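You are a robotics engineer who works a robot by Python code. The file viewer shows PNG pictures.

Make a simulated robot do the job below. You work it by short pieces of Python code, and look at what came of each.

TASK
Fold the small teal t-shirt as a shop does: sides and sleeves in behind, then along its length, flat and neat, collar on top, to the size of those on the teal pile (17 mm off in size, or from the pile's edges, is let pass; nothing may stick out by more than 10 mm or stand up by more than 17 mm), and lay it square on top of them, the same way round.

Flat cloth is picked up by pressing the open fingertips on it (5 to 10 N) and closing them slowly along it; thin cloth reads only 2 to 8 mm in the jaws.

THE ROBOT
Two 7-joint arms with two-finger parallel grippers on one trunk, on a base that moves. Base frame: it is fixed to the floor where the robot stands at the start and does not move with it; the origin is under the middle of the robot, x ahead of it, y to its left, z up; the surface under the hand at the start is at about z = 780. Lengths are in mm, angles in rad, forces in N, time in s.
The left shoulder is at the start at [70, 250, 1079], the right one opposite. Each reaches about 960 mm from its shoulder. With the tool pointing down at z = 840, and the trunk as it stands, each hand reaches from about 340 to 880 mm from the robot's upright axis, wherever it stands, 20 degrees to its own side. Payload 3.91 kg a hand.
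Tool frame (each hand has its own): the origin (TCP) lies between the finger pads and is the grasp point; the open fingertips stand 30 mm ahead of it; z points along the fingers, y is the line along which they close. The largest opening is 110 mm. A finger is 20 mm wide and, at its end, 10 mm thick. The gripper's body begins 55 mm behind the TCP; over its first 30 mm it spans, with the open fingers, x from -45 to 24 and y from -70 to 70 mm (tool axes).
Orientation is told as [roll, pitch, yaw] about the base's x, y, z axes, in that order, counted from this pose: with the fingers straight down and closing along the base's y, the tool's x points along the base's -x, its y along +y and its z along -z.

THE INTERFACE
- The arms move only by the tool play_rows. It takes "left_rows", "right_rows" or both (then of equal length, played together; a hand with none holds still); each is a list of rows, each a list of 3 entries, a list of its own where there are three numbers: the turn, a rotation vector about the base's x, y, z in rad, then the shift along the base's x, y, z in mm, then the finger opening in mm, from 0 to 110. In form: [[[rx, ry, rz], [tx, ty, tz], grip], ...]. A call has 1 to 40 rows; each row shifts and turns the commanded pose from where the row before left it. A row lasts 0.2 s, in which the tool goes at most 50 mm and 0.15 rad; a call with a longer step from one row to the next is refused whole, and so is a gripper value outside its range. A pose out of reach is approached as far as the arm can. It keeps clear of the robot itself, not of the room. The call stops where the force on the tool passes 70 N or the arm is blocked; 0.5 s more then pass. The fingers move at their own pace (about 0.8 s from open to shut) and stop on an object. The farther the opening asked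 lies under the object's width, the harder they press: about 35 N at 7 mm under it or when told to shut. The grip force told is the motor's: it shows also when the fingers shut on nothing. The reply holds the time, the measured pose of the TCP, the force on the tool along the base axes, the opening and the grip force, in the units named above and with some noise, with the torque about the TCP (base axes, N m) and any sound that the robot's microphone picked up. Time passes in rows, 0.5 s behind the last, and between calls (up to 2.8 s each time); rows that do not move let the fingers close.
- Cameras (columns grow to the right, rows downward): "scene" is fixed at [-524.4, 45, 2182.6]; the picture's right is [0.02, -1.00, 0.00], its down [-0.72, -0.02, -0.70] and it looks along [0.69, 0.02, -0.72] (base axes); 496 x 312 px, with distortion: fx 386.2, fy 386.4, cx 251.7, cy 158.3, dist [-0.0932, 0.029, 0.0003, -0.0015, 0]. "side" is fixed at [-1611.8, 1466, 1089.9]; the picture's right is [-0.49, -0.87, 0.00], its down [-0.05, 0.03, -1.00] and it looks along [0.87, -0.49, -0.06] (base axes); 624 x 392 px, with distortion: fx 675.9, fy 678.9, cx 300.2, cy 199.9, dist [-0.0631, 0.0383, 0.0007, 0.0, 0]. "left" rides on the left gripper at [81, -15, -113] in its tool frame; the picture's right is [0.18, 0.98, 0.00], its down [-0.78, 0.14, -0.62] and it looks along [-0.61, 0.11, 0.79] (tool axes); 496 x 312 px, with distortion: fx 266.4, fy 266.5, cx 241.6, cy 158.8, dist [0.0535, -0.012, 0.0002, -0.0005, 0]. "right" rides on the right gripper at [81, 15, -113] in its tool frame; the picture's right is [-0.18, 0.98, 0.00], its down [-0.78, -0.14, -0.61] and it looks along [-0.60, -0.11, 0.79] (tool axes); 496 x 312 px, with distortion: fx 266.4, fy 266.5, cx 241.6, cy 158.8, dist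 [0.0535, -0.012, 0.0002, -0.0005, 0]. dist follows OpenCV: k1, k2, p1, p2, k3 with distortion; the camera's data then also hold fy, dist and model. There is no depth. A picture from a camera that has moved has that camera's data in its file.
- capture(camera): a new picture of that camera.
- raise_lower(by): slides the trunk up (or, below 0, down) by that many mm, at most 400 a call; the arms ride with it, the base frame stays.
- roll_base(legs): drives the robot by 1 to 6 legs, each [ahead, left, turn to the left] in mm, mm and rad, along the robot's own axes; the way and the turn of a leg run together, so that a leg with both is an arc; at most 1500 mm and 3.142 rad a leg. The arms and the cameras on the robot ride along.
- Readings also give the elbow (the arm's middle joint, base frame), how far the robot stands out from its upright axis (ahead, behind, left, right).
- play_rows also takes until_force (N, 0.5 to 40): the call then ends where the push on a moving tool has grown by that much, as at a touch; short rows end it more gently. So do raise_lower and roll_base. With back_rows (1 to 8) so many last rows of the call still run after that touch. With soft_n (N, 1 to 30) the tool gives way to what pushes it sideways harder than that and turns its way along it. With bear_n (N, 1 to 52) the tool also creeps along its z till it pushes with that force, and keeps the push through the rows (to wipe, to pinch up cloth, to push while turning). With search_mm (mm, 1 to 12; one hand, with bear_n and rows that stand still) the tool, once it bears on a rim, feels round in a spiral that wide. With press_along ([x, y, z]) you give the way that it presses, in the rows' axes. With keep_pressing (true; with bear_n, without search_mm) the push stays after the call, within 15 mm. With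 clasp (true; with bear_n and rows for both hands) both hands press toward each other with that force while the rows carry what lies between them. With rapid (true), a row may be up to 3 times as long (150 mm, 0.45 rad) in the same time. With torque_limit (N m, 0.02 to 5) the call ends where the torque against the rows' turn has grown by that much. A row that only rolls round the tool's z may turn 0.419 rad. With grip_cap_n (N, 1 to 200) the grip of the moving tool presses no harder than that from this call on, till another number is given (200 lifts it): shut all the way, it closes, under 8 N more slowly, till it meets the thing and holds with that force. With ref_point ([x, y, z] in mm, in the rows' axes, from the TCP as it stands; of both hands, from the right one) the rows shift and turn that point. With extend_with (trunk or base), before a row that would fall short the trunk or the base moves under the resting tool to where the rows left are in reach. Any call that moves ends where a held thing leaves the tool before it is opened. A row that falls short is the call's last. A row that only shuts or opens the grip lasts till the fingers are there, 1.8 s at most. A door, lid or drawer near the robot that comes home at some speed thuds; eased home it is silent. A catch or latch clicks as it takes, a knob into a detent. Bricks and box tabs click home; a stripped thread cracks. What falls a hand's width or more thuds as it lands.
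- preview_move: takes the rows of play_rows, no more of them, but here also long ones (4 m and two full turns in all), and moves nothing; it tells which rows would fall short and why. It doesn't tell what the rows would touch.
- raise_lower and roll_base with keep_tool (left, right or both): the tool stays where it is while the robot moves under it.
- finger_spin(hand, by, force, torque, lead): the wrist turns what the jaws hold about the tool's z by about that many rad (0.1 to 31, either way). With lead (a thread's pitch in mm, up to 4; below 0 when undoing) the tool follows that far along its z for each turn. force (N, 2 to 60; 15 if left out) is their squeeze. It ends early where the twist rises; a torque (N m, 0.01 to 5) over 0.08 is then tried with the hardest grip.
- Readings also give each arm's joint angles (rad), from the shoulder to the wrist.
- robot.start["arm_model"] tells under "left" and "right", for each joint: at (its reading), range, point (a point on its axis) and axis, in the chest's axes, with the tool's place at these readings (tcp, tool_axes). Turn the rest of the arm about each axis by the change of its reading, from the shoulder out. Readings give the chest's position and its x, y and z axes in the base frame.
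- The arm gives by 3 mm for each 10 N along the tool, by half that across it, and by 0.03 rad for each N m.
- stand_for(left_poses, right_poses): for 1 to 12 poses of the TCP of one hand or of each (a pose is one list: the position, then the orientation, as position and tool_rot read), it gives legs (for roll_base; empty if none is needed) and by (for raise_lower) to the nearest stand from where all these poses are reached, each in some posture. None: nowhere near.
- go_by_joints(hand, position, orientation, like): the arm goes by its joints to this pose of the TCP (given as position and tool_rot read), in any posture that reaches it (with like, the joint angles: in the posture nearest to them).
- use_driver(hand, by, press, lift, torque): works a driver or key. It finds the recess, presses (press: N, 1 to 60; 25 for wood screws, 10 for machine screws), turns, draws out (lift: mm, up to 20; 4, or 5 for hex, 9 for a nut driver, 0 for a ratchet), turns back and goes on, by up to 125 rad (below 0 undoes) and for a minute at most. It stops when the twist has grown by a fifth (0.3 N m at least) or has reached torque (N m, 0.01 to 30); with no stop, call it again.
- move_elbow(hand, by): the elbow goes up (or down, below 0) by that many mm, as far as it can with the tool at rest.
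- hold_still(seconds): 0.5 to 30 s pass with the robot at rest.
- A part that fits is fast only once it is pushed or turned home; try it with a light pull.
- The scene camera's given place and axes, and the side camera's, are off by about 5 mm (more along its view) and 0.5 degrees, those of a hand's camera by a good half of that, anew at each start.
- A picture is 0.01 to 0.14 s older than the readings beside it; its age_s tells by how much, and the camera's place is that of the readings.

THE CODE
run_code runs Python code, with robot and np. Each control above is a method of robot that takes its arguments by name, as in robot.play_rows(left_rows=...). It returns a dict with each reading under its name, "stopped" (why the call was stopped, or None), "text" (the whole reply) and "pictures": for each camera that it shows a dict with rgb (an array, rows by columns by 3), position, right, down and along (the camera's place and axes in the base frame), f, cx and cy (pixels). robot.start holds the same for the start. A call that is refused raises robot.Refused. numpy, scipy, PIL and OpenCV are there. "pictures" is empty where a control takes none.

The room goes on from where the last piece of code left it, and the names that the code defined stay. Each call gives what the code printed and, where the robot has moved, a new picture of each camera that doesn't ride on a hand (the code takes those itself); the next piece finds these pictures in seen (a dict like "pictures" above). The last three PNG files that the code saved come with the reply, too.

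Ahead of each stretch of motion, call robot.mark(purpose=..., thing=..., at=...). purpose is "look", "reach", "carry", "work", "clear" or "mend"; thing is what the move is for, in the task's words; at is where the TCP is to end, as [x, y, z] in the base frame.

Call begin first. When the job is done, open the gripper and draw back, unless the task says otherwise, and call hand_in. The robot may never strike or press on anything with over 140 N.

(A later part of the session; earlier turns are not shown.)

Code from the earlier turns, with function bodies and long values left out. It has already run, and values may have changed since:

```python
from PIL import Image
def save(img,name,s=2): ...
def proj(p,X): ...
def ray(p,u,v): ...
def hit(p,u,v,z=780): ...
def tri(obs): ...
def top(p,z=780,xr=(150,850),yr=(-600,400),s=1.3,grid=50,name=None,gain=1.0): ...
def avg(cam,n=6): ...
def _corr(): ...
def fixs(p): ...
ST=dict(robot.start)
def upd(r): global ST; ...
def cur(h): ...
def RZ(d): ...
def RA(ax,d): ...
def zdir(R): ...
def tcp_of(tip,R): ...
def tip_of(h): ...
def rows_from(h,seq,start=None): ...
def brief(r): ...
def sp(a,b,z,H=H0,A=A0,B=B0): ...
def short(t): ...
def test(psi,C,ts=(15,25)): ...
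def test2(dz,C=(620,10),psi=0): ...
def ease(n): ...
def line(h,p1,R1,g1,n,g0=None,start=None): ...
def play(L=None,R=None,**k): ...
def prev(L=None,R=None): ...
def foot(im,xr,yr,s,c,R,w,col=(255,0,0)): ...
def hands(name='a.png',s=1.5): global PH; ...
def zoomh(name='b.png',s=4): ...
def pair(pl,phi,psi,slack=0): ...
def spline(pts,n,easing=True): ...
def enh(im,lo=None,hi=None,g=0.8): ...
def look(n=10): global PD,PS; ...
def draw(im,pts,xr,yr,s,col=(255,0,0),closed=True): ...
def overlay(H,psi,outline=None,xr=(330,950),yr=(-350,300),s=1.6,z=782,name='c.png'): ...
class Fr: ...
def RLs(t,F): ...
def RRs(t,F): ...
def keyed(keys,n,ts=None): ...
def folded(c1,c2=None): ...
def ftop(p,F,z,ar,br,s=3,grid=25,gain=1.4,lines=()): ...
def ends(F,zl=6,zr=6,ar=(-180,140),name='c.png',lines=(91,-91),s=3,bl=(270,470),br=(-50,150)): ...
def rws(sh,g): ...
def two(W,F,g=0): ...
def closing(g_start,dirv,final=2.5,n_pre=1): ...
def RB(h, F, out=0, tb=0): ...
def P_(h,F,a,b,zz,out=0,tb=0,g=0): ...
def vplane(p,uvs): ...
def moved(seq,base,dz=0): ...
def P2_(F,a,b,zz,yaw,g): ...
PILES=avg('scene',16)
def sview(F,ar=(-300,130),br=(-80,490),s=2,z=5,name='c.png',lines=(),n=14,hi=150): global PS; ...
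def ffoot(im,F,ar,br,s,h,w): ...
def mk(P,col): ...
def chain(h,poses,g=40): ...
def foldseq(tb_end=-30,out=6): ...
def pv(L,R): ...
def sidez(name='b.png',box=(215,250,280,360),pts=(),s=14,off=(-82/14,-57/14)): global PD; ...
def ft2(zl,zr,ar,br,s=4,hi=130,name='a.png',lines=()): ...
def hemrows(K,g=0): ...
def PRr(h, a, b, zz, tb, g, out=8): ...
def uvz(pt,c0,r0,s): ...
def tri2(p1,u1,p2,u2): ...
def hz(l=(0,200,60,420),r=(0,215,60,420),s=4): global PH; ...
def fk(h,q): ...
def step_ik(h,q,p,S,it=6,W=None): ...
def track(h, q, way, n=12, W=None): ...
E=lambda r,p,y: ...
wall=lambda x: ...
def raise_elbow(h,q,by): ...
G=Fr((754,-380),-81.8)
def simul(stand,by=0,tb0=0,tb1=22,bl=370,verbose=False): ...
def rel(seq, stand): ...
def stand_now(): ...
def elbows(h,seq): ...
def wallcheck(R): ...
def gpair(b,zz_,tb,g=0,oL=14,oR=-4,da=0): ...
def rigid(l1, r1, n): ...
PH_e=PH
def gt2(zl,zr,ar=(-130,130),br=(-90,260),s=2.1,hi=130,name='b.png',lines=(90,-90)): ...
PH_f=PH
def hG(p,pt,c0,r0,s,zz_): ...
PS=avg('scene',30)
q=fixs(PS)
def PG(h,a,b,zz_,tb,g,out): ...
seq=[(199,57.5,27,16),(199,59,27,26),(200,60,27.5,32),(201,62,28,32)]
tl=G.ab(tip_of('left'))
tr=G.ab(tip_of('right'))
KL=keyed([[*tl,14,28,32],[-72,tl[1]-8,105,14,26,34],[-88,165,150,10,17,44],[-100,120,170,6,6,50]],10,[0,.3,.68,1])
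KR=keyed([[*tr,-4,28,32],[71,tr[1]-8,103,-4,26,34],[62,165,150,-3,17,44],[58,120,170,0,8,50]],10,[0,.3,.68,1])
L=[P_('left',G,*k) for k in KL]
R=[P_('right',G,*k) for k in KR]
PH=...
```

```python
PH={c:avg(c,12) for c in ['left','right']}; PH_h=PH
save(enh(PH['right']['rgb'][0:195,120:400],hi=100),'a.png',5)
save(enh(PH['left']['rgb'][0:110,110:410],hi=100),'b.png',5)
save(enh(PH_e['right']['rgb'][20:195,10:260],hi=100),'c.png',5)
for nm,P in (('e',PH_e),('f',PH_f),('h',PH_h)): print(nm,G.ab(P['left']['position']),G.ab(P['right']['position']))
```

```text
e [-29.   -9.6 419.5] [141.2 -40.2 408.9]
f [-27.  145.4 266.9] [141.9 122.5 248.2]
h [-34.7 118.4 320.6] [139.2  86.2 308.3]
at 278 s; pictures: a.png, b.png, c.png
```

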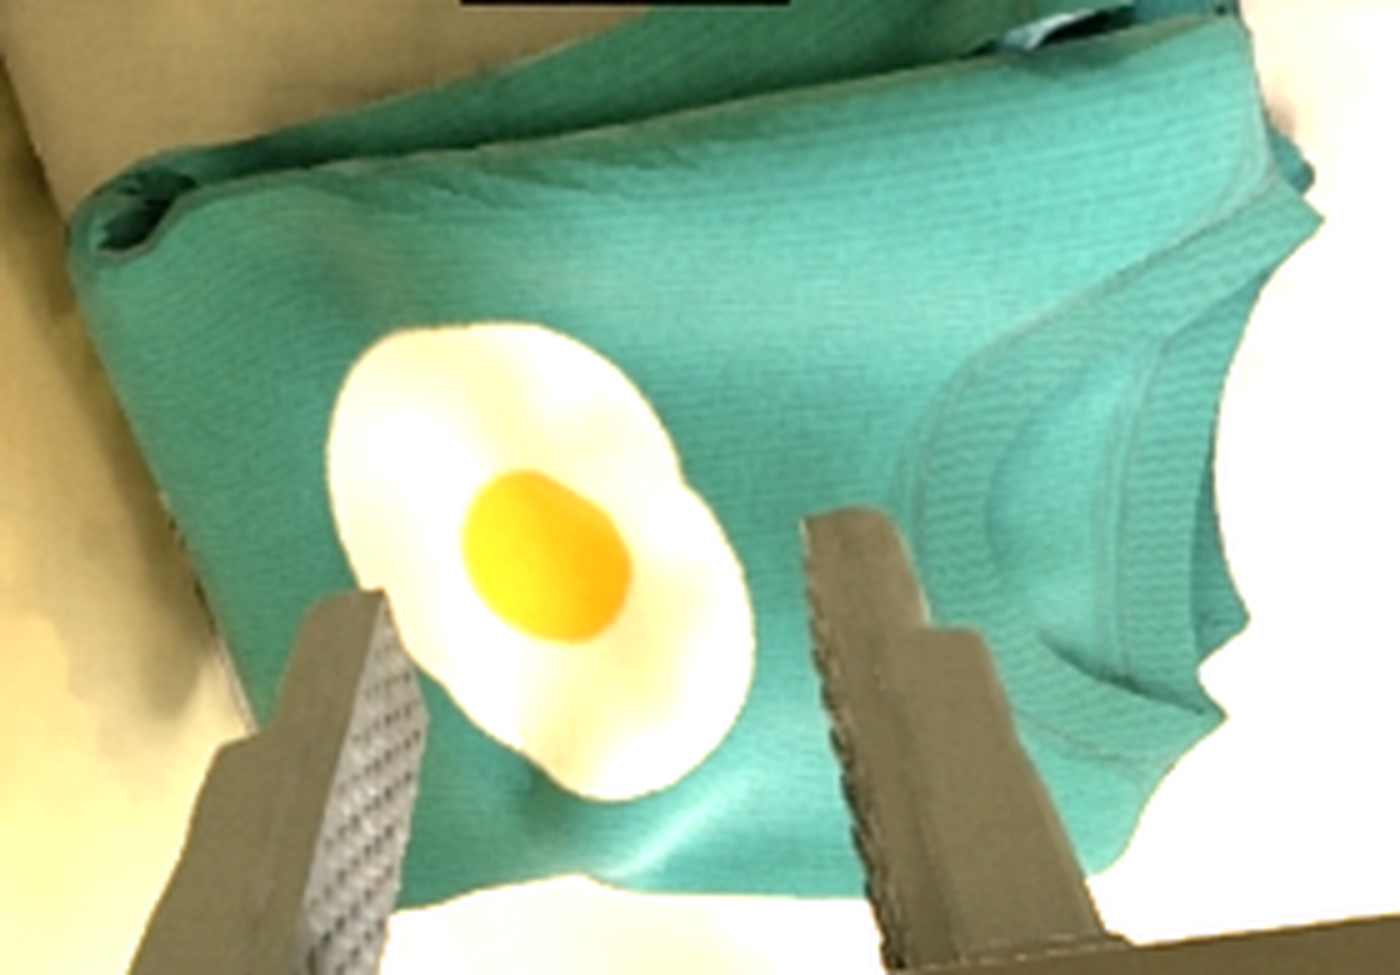

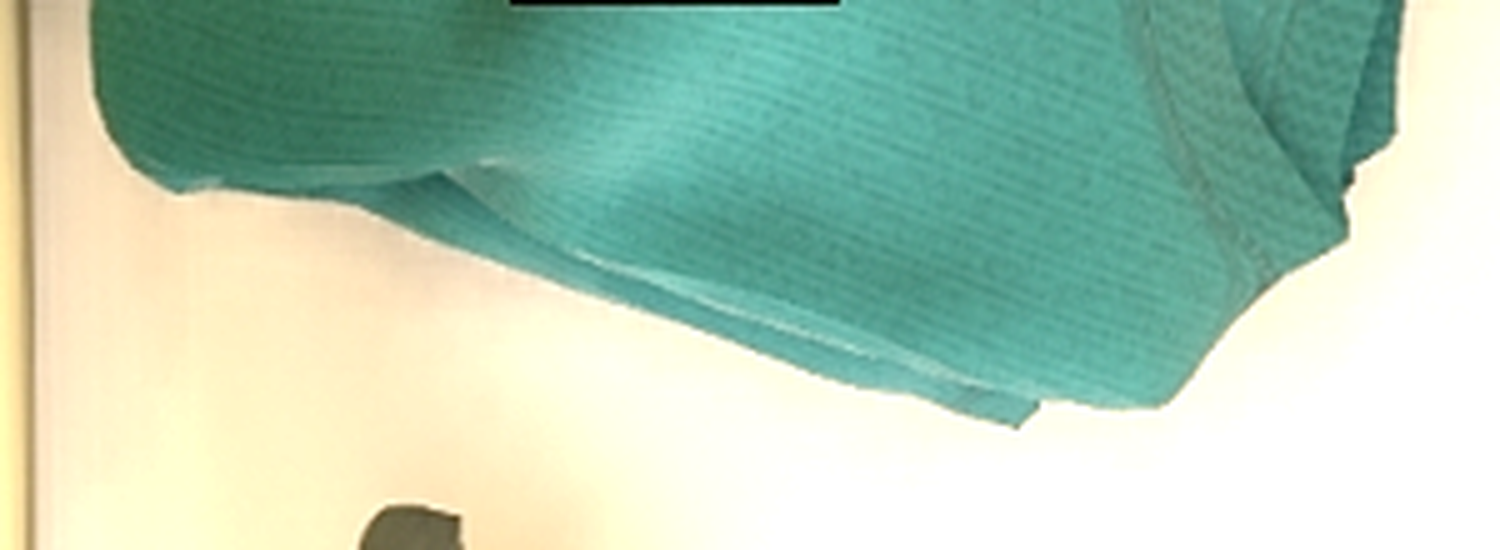

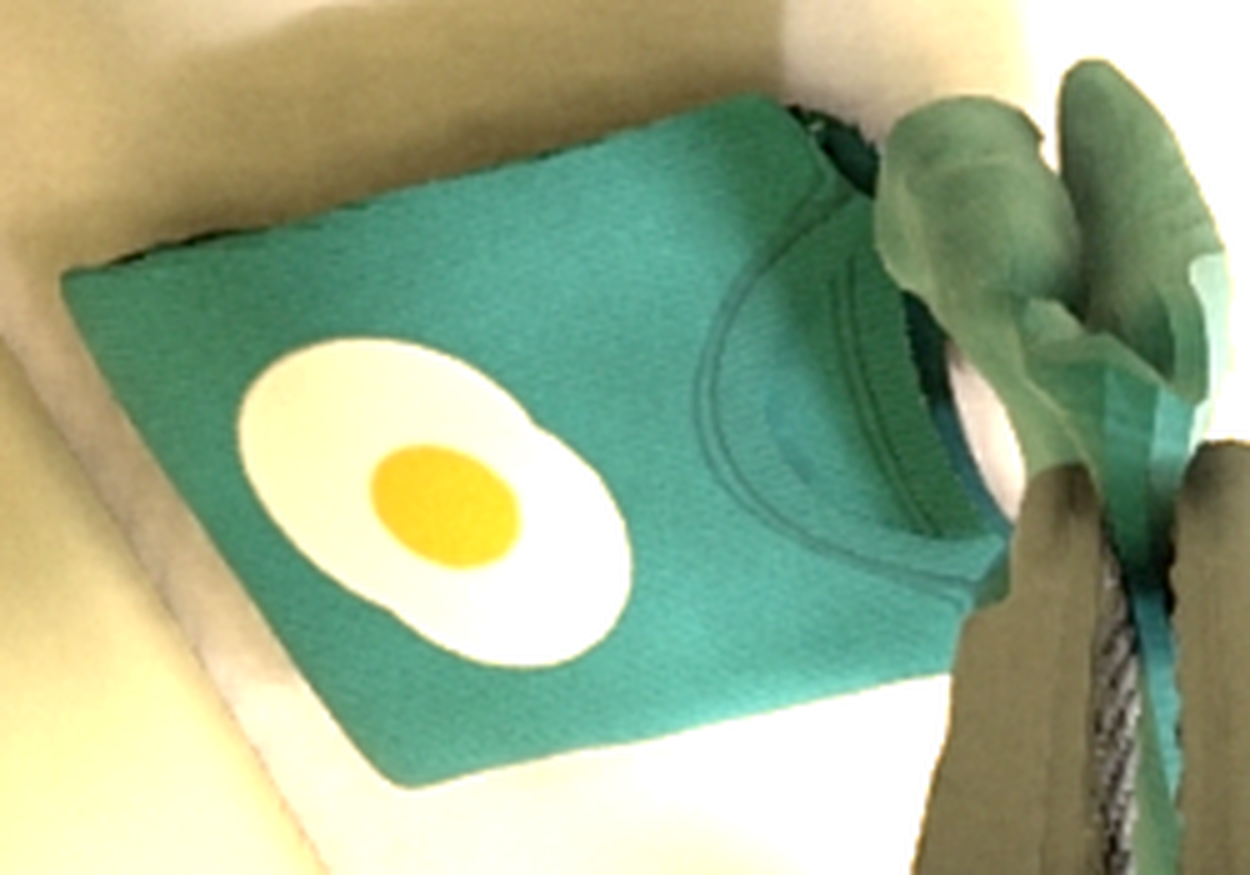

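```python
def triG(obs):
    X,e=tri([(p,*uvz(pt,c0,r0,s)) for p,pt,c0,r0,s in obs]); return G.ab(X),[np.round(x,1).tolist() for x in e]
hl,hr=PH_h['left'],PH_h['right']
print('pile far right',triG([(PH_e['right'],(65,282),10,20,5),(PH_f['right'],(85,340),190,0,4.8)]))
print('my L tip',triG([(hl,(1350,237),110,0,5),(hr,(1226,716),120,0,5)]))
print('pile L tip',triG([(hl,(1395,132),110,0,5),(hr,(1250,617),120,0,5)]))
print('my L shoulder',triG([(hl,(1165,405),110,0,5),(hr,(1110,868),120,0,5)]))
print('kink',triG([(hl,(470,165),110,0,5),(hr,(580,877),120,0,5)]))
PS=avg('scene',40); PS_h=PS; save(enh(PS['rgb'][120:180,305:375],hi=100),'a.png',15)
def yolk(p,box):
    r0,r1,c0,c1=box; im=p['rgb'][r0:r1,c0:c1].astype(float); w=np.clip((im[...,0]-im[...,2])/(im.sum(-1)+1)-0.22,0,None)*(im[...,0]>60); w=w*(w>0.4*w.max())
    yy,xx=np.mgrid[r0:r1,c0:c1]; return (xx*w).sum()/w.sum(),(yy*w).sum()/w.sum()
u1=yolk(hr,(88,135,208,250)); u2=yolk(PS,(138,146,333,343)); print(u1,u2)
X,e=tri([(hr,*u1),(fixs(PS),*u2)]); print('my yolk',G.ab(X),e)
u1=yolk(PH_e['right'],(105,137,80,118)); u2=yolk(PILES,(141,150,330,340)); print(u1,u2)
X,e=tri([(PH_e['right'],*u1),(fixs(PILES),*u2)]); print('pile yolk',G.ab(X),e)
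```

```text
pile far right (array([ 79.8, 230.3,  20.7]), [[-0.1, 0.5], [0.2, -0.7]])
my L tip (array([-56.4,  14.1,  47. ]), [[-3.3, -1.5], [3.0, 0.8]])
pile L tip (array([-39.7,   8.1,  32.5]), [[-2.9, -1.2], [2.7, 0.6]])
my L shoulder (array([-87.6,  39.3,  61.8]), [[-3.1, -1.5], [2.8, 0.9]])
kink (array([-70.4, 166.3,  74. ]), [[0.3, 0.1], [-0.3, 0.0]])
(np.float64(229.01958586262512), np.float64(111.18171536193147)) (np.float64(336.12930659007964), np.float64(141.33390132282526))
my yolk [ 10.9 156.7  59. ] [array([ 2.1, -2.5]), array([-0.5, -0.5])]
(np.float64(98.46452414649639), np.float64(120.76426312185606)) (np.float64(334.2809401808081), np.float64(144.70290747391803))
pile yolk [  7.2 159.1  32.4] [array([ 1.2, -1.3]), array([-0.3, -0.4])]
at 278 s; pictures: a.png
```

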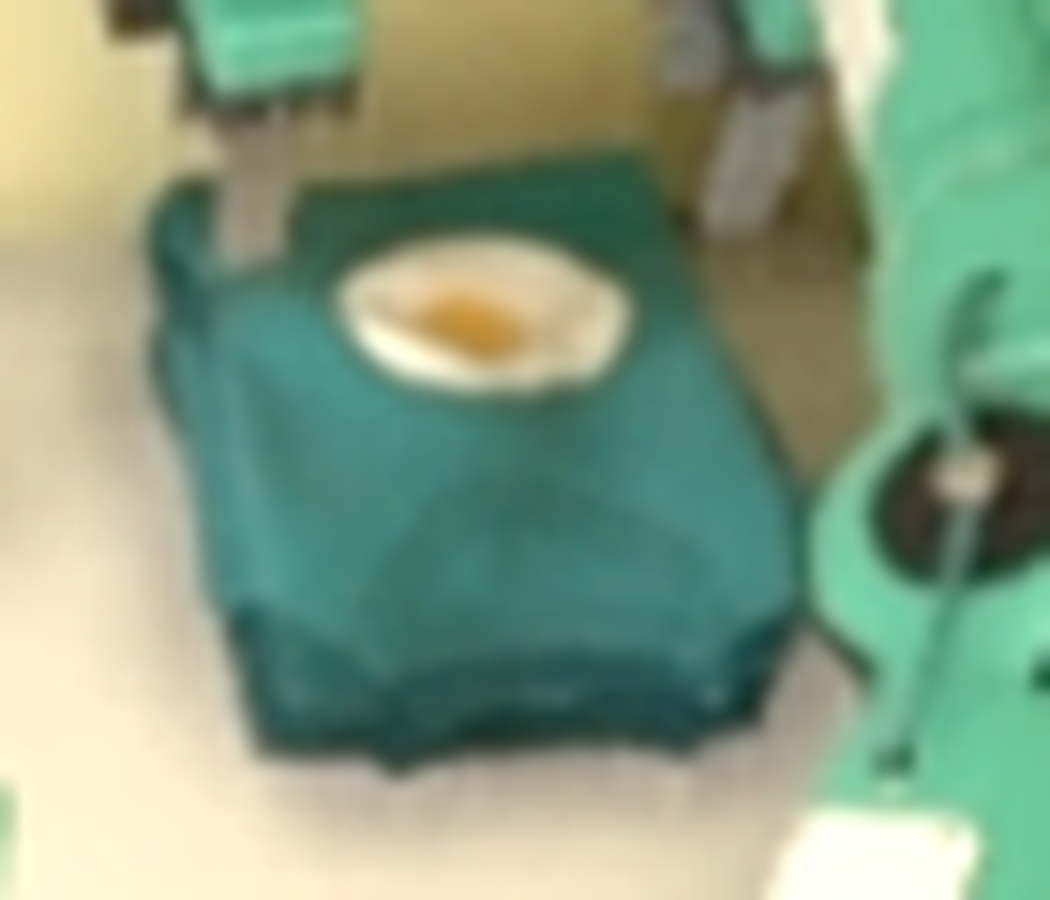

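```python
def Q(a,b,zz_,yaw,tb,lean,g,Fx=None):
    # fingertip pose in the pile frame; yaw 0: camera on the -a side; tb>0: fingers point to +b; lean>0: wrist toward +a
    Fx=Fx or G
    S=RZ(Fx.psi)*RA([1,0,0],tb)*RA([0,1,0],lean)*RZ(yaw); return (tcp_of(Fx.p(a,b,zz_),S),S,g)
print((Q(58,120,170,180,8,0,0)[1]*cur('right')[1].inv()).magnitude(),(Q(-100,120,170,180,6,-6,0)[1]*cur('left')[1].inv()).magnitude())
robot.mark(purpose='mend',thing='flared sides of the folded small teal t-shirt',at=Q(96,82,44,360,8,0,30)[0].round().tolist())
KR=keyed([[58,120,170,180,8,0,50],[78,105,150,245,8,0,42],[108,90,122,310,8,0,35],[123,82,92,360,8,0,30]],28,[0,.36,.72,1])
KL=keyed([[-100,120,170,180,6,-6,50],[-122,108,135,180,4,-12,42],[-120,95,105,180,1,-12,35],[-114,88,92,180,0,-10,30]],28,[0,.36,.72,1])
L=[Q(*k) for k in KL]; R=[Q(*k) for k in KR]
wallcheck(R)
if prev(L,R):
    r=play(L,R); print(ST['right_elbow'],ST['right_joint angles'],ST['stands out'])
    hands('a.png'); PH={c:avg(c,8) for c in ['left','right']}; PH_i=PH
    gt2(48,48,br=(-20,220),s=3)
```

```text
0.006274321839807679 0.0029968298334873884
elbow clear 47 cam clear 41 err 0.0 last elbow [ 449. -464. 1101.]
every row is in reach
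stopped: None clock 284.1
left [823.9, -249.6, 900.8] [ 0.  10.4 98.3] F [0.0, -0.5, -0.4] w 32.2 gf 0.1
right [847.4, -490.7, 902.4] [  8.1   0.1 -81.7] F [0.1, 0.2, 0.4] w 30.3 gf 0.0
[445.9, -472.9, 1106.1] [1.752, 0.269, -1.897, 0.714, -1.227, 1.381, -1.719] [880.0, 290.0, 410.0, 420.0]
at 284 s; pictures: scene, side, a.png, b.png
```

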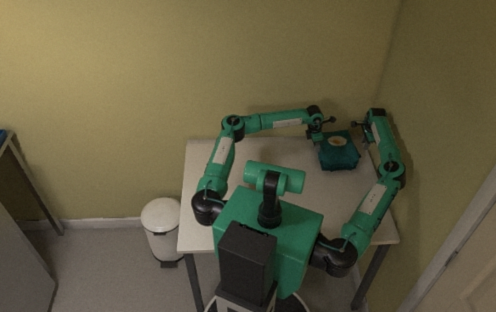

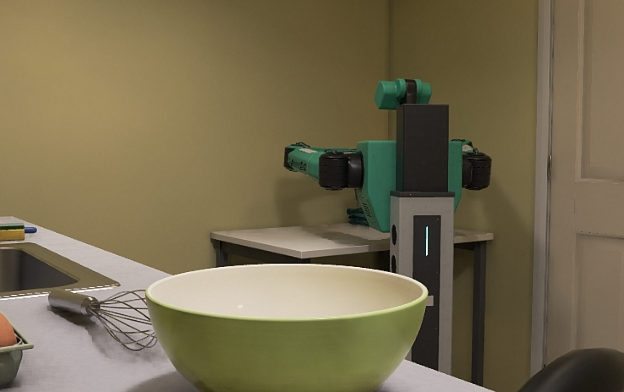

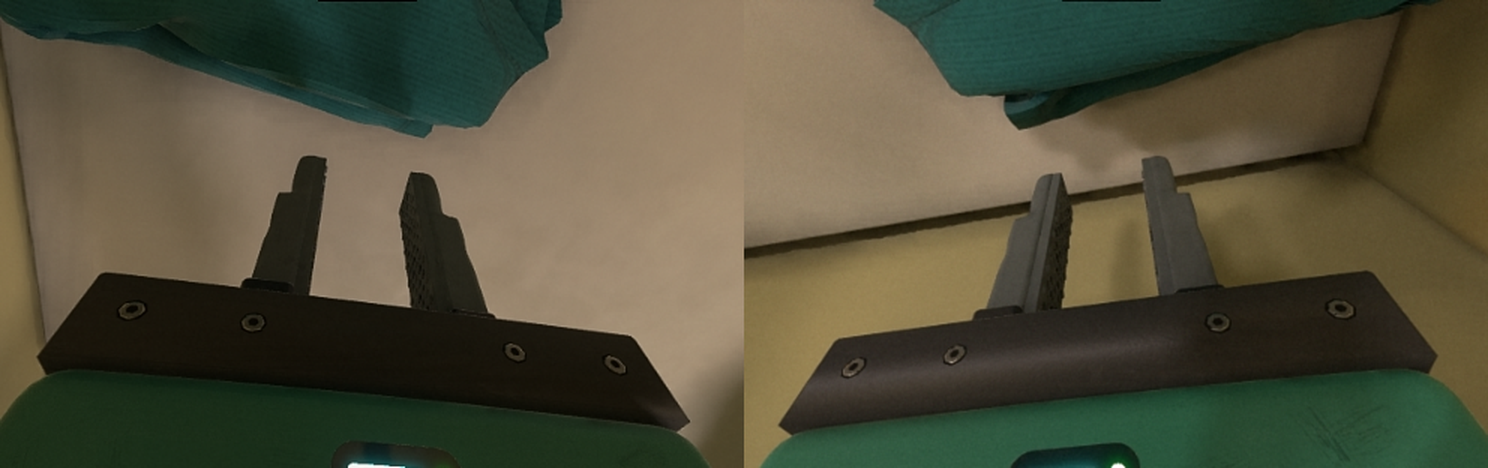

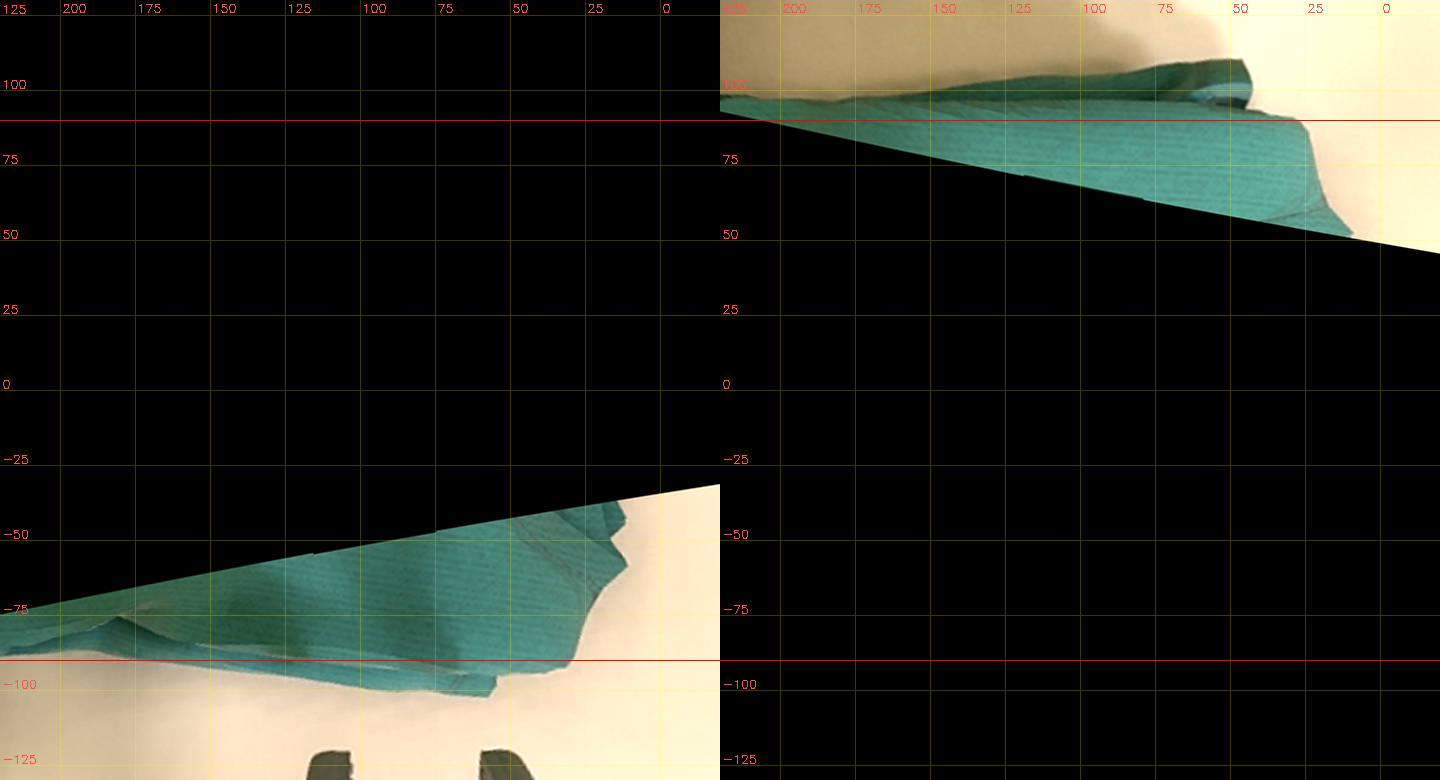

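```python
PH={c:avg(c,16) for c in ['left','right']}; PH_i=PH
save(enh(PH['right']['rgb'][10:100,130:330],hi=70),'a.png',7)
save(enh(PH['left']['rgb'][10:100,140:340],hi=80),'b.png',7)
PS=avg('scene',40); save(enh(PS['rgb'][122:178,312:368],hi=80),'c.png',16)
```

```text
at 284 s; pictures: a.png, b.png, c.png
```

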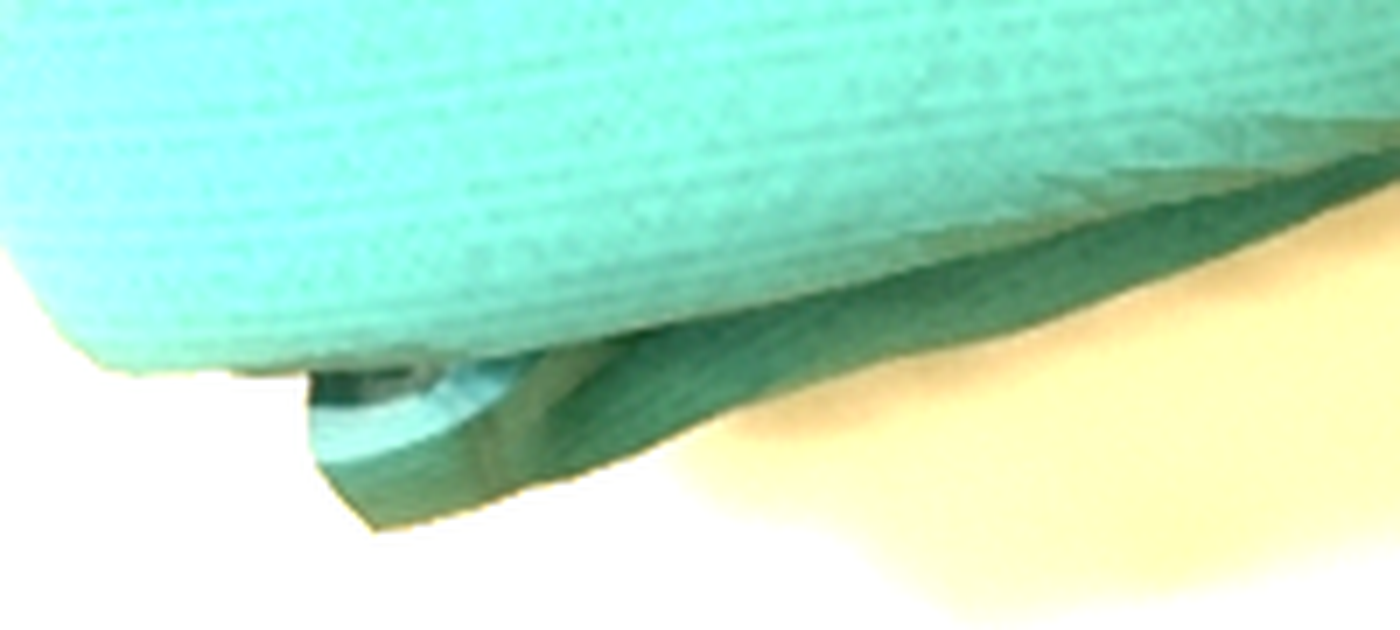

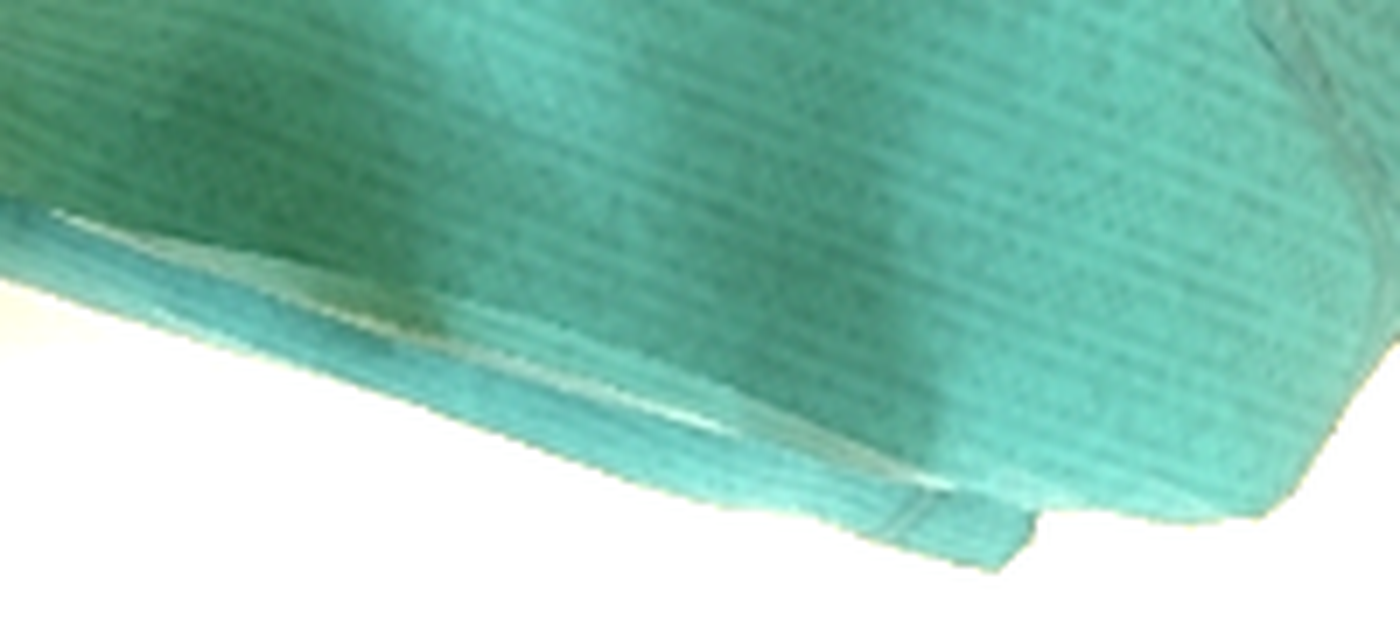

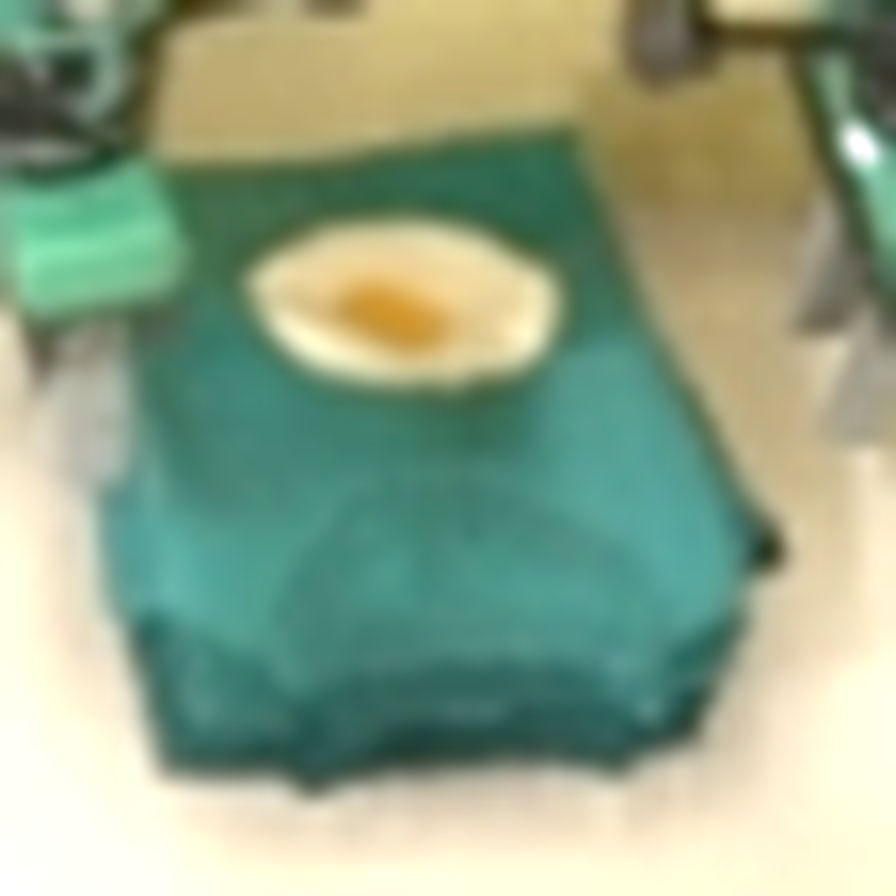

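```python
KR=keyed([[123,82,92],[124,79,55],[123,78,35]],5); KL=keyed([[-114,88,92],[-118,87,55],[-117,86,32]],5)
R=[Q(*k,360,8,0,30) for k in KR]; L=[Q(*k,180,0,-10,30) for k in KL]
wallcheck(R)
if prev(L,R):
    r=play(L,R)
    KR=keyed([[123,78,35],[111,78,38],[104,78,46],[95,78,51]],9,[0,.35,.66,1]); KL=keyed([[-117,86,32],[-105,86,36],[-98,86,44],[-90,86,49]],9,[0,.35,.66,1])
    R=[Q(*k,360,8,0,30) for k in KR]; L=[Q(*k,180,0,-10,30) for k in KL]
    r=play(L,R,until_force=4)
    print(G.ab(tip_of('left')),G.ab(tip_of('right')),ST['right_elbow'])
    PH={c:avg(c,8) for c in ['left','right']}
    save(np.hstack([enh(PH['left']['rgb'][0:200,100:400],hi=90),enh(PH['right']['rgb'][0:200,100:400],hi=80)]),'a.png',2.5)
    PS=avg('scene',30); save(enh(PS['rgb'][122:178,312:368],hi=80),'c.png',14)
```

```text
elbow clear 38 cam clear 140 err 0.0 last elbow [ 447. -473. 1075.]
every row is in reach
stopped: None clock 286.2
left [821.3, -246.7, 842.0] [ 0.   9.9 98.3] F [0.0, -0.3, -0.2] w 32.2 gf 0.1
right [845.1, -490.7, 844.9] [  8.   -0.3 -81.8] F [0.1, 0.1, 0.4] w 30.3 gf 0.1
stopped: None clock 288.5
left [825.6, -273.2, 858.3] [ 0.1  9.8 98.2] F [-0.4, -0.1, -0.4] w 29.2 gf 0.1
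right [840.7, -463.3, 861.0] [  8.    0.2 -81.8] F [0.2, -0.1, 0.1] w 30.3 gf 0.0
[-90.4  86.   48.7] [94.7 78.1 51.3] [442.1, -480.8, 1091.8]
at 289 s; pictures: scene, side, a.png, c.png
```

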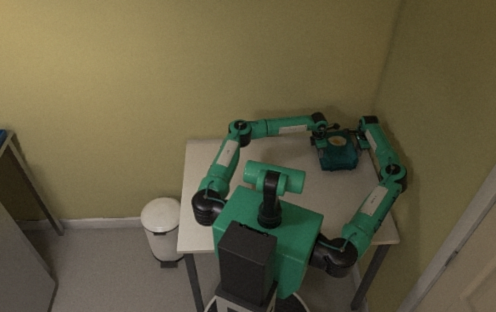

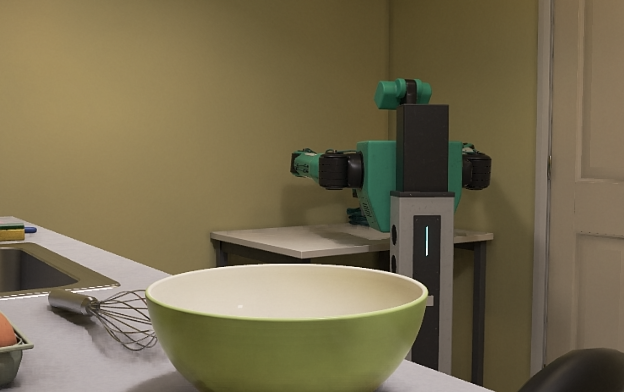

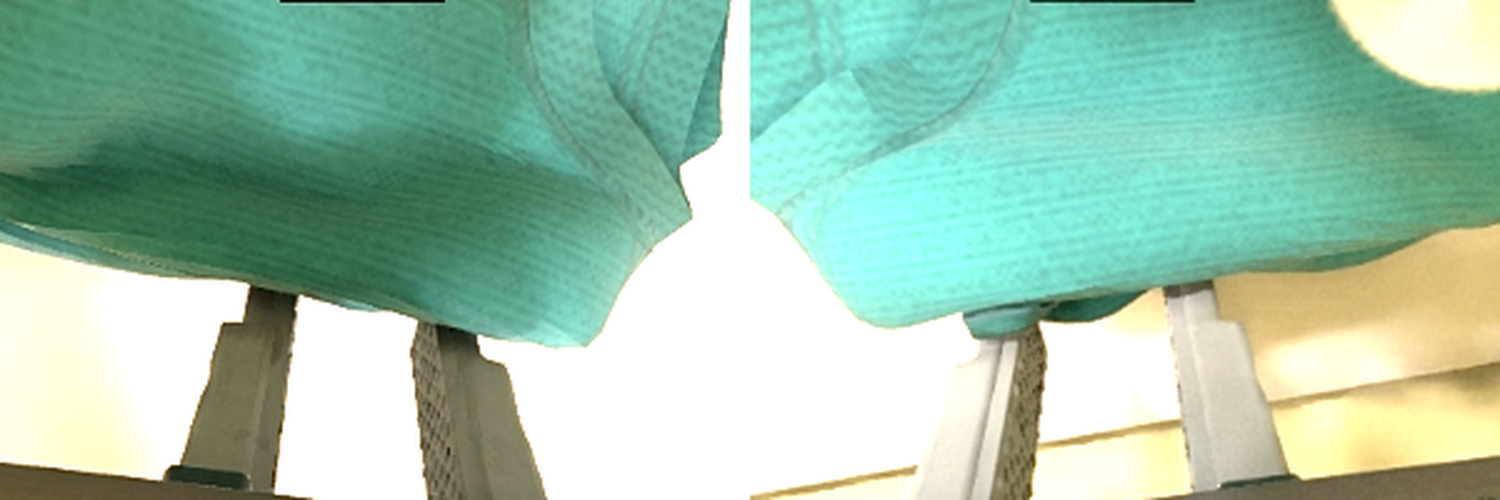

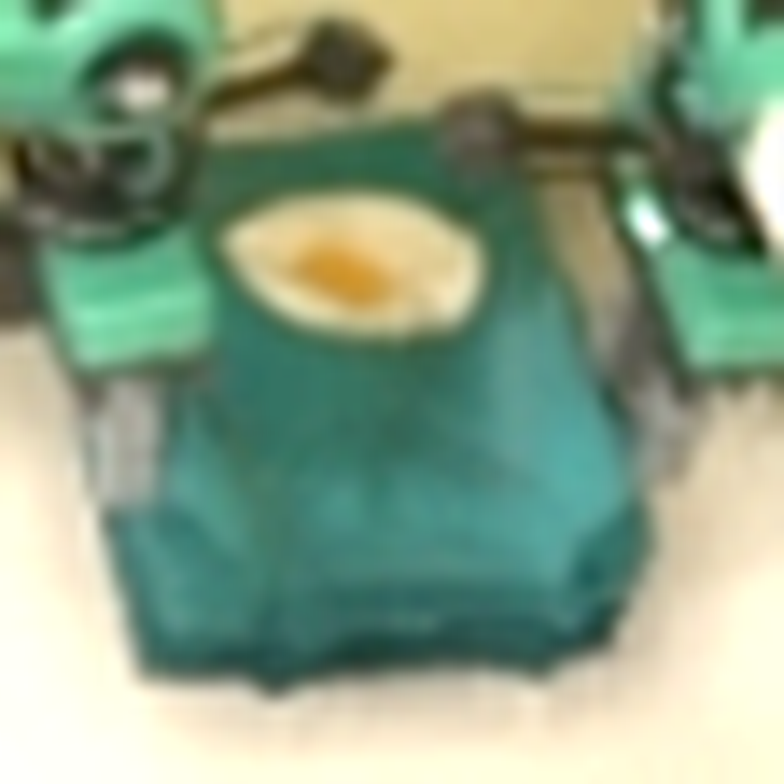

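```python
sidez('b.png',box=(195,240,335,385),s=14); A_=np.array(Image.open('b.png'))
y0=yolk(PS,(136,147,331,345))
R=[Q(95,78-d,51,360,8,0,30) for d in (3,7,11)]; L=[Q(-90,86-d,49,180,0,-10,30) for d in (3,7,11)]
wallcheck(R)
r=play(L,R); print(ST['right_elbow'])
PH={c:avg(c,8) for c in ['left','right']}
save(np.hstack([enh(PH['left']['rgb'][0:200,100:400],hi=90),enh(PH['right']['rgb'][0:200,100:400],hi=80)]),'a.png',2.5)
sidez('b.png',box=(195,240,335,385),s=14); Image.fromarray(np.hstack([A_,np.array(Image.open('b.png'))])).save('b.png')
PS=avg('scene',30); save(enh(PS['rgb'][122:178,312:368],hi=80),'c.png',14)
y1=yolk(PS,(136,147,331,345)); print(G.ab(hit(fixs(PS),*y0,839)),G.ab(hit(fixs(PS),*y1,839)))
```

```text
elbow clear 23 cam clear 168 err 0.0 last elbow [ 432. -489. 1093.]
stopped: None clock 289.6
left [814.4, -275.3, 858.0] [ 0.   9.8 98.3] F [0.0, 0.1, -0.4] w 29.2 gf 0.2
right [830.2, -465.1, 860.6] [  7.9  -0.2 -81.8] F [0.4, 0.1, 0.3] w 30.3 gf 0.0
[432.0, -492.1, 1096.0]
[ 14.3 155.2  59. ] [ 13.5 155.1  59. ]
at 290 s; pictures: scene, side, a.png, b.png, c.png
```

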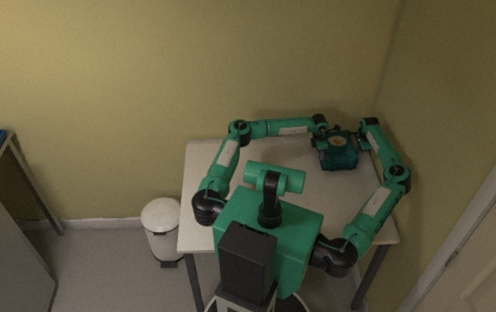

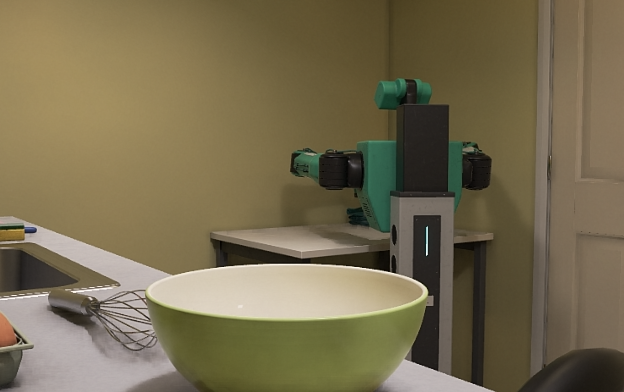

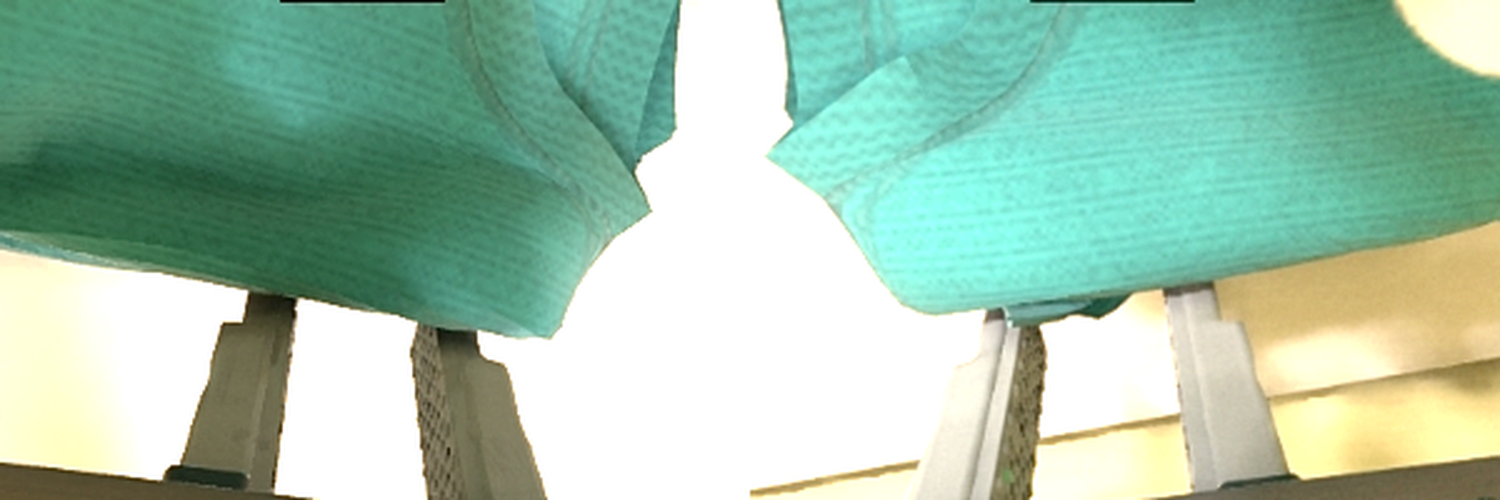

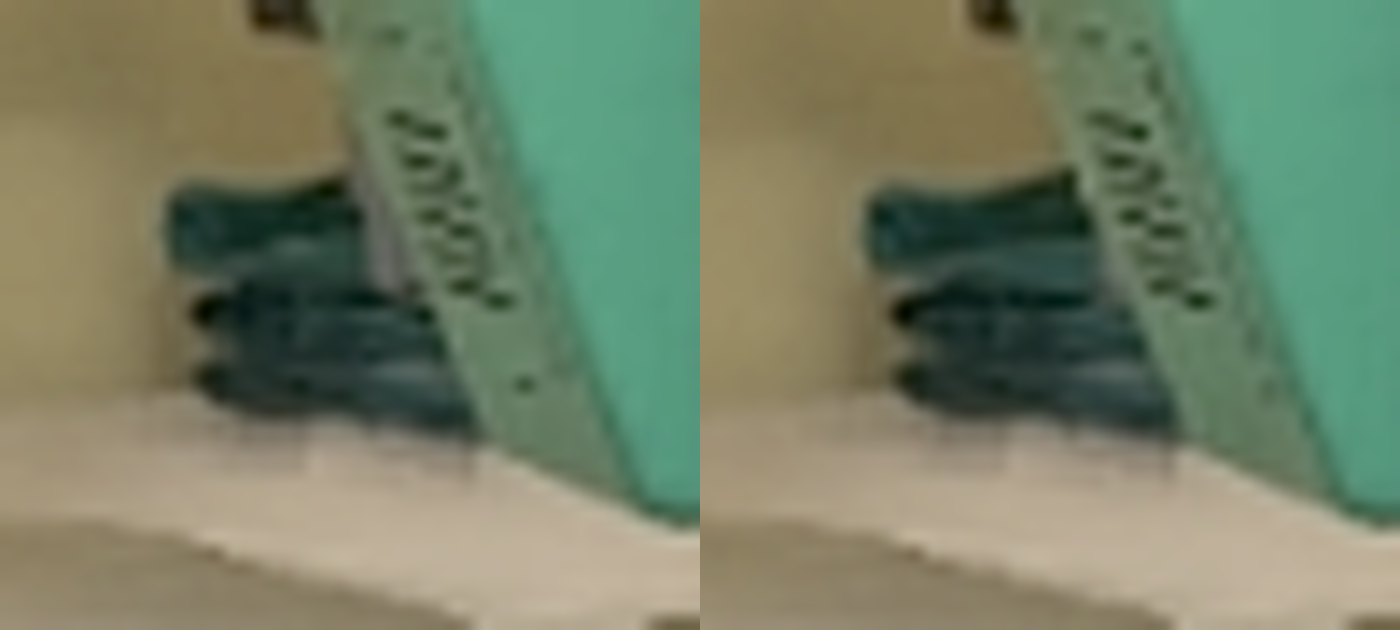

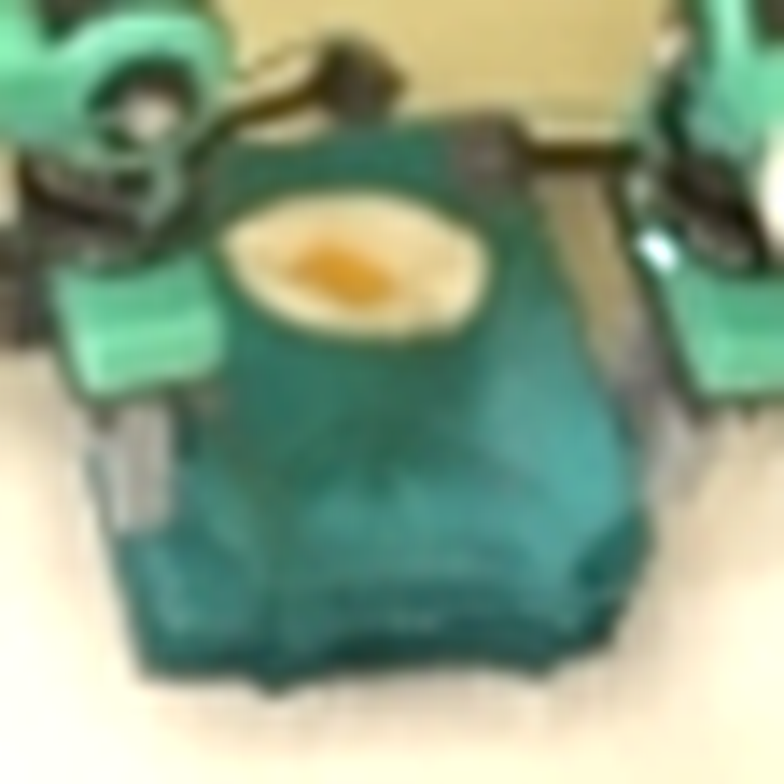

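```python
KR=keyed([[95,67,51],[112,72,52],[121,82,68],[122,90,92]],7); KL=keyed([[-90,75,49],[-107,78,50],[-114,84,68],[-114,88,92]],7)
R=[Q(*k,360,8,0,30) for k in KR]; L=[Q(*k,180,0,-10,30) for k in KL]
wallcheck(R)
r=play(L,R)
PH={c:avg(c,10) for c in ['left','right']}; PH_j=PH
gt2(50,52,br=(-20,220),s=3)
save(np.vstack([enh(PH['left']['rgb'][0:110,0:400],hi=90),enh(PH['right']['rgb'][0:110,60:460],hi=80)]),'a.png',3.6)
PS=avg('scene',30); save(enh(PS['rgb'][122:178,312:368],hi=80),'c.png',14)
```

```text
elbow clear 24 cam clear 143 err 0.0 last elbow [ 458. -454. 1096.]
stopped: None clock 292.2
left [824.6, -249.5, 901.4] [ 0.1 10.2 98.2] F [-0.4, -0.1, 0.0] w 29.2 gf 0.1
right [856.3, -488.5, 900.9] [  7.8  -0.1 -81.8] F [0.1, 0.0, 0.2] w 30.3 gf 0.1
at 292 s; pictures: scene, side, b.png, a.png, c.png
```

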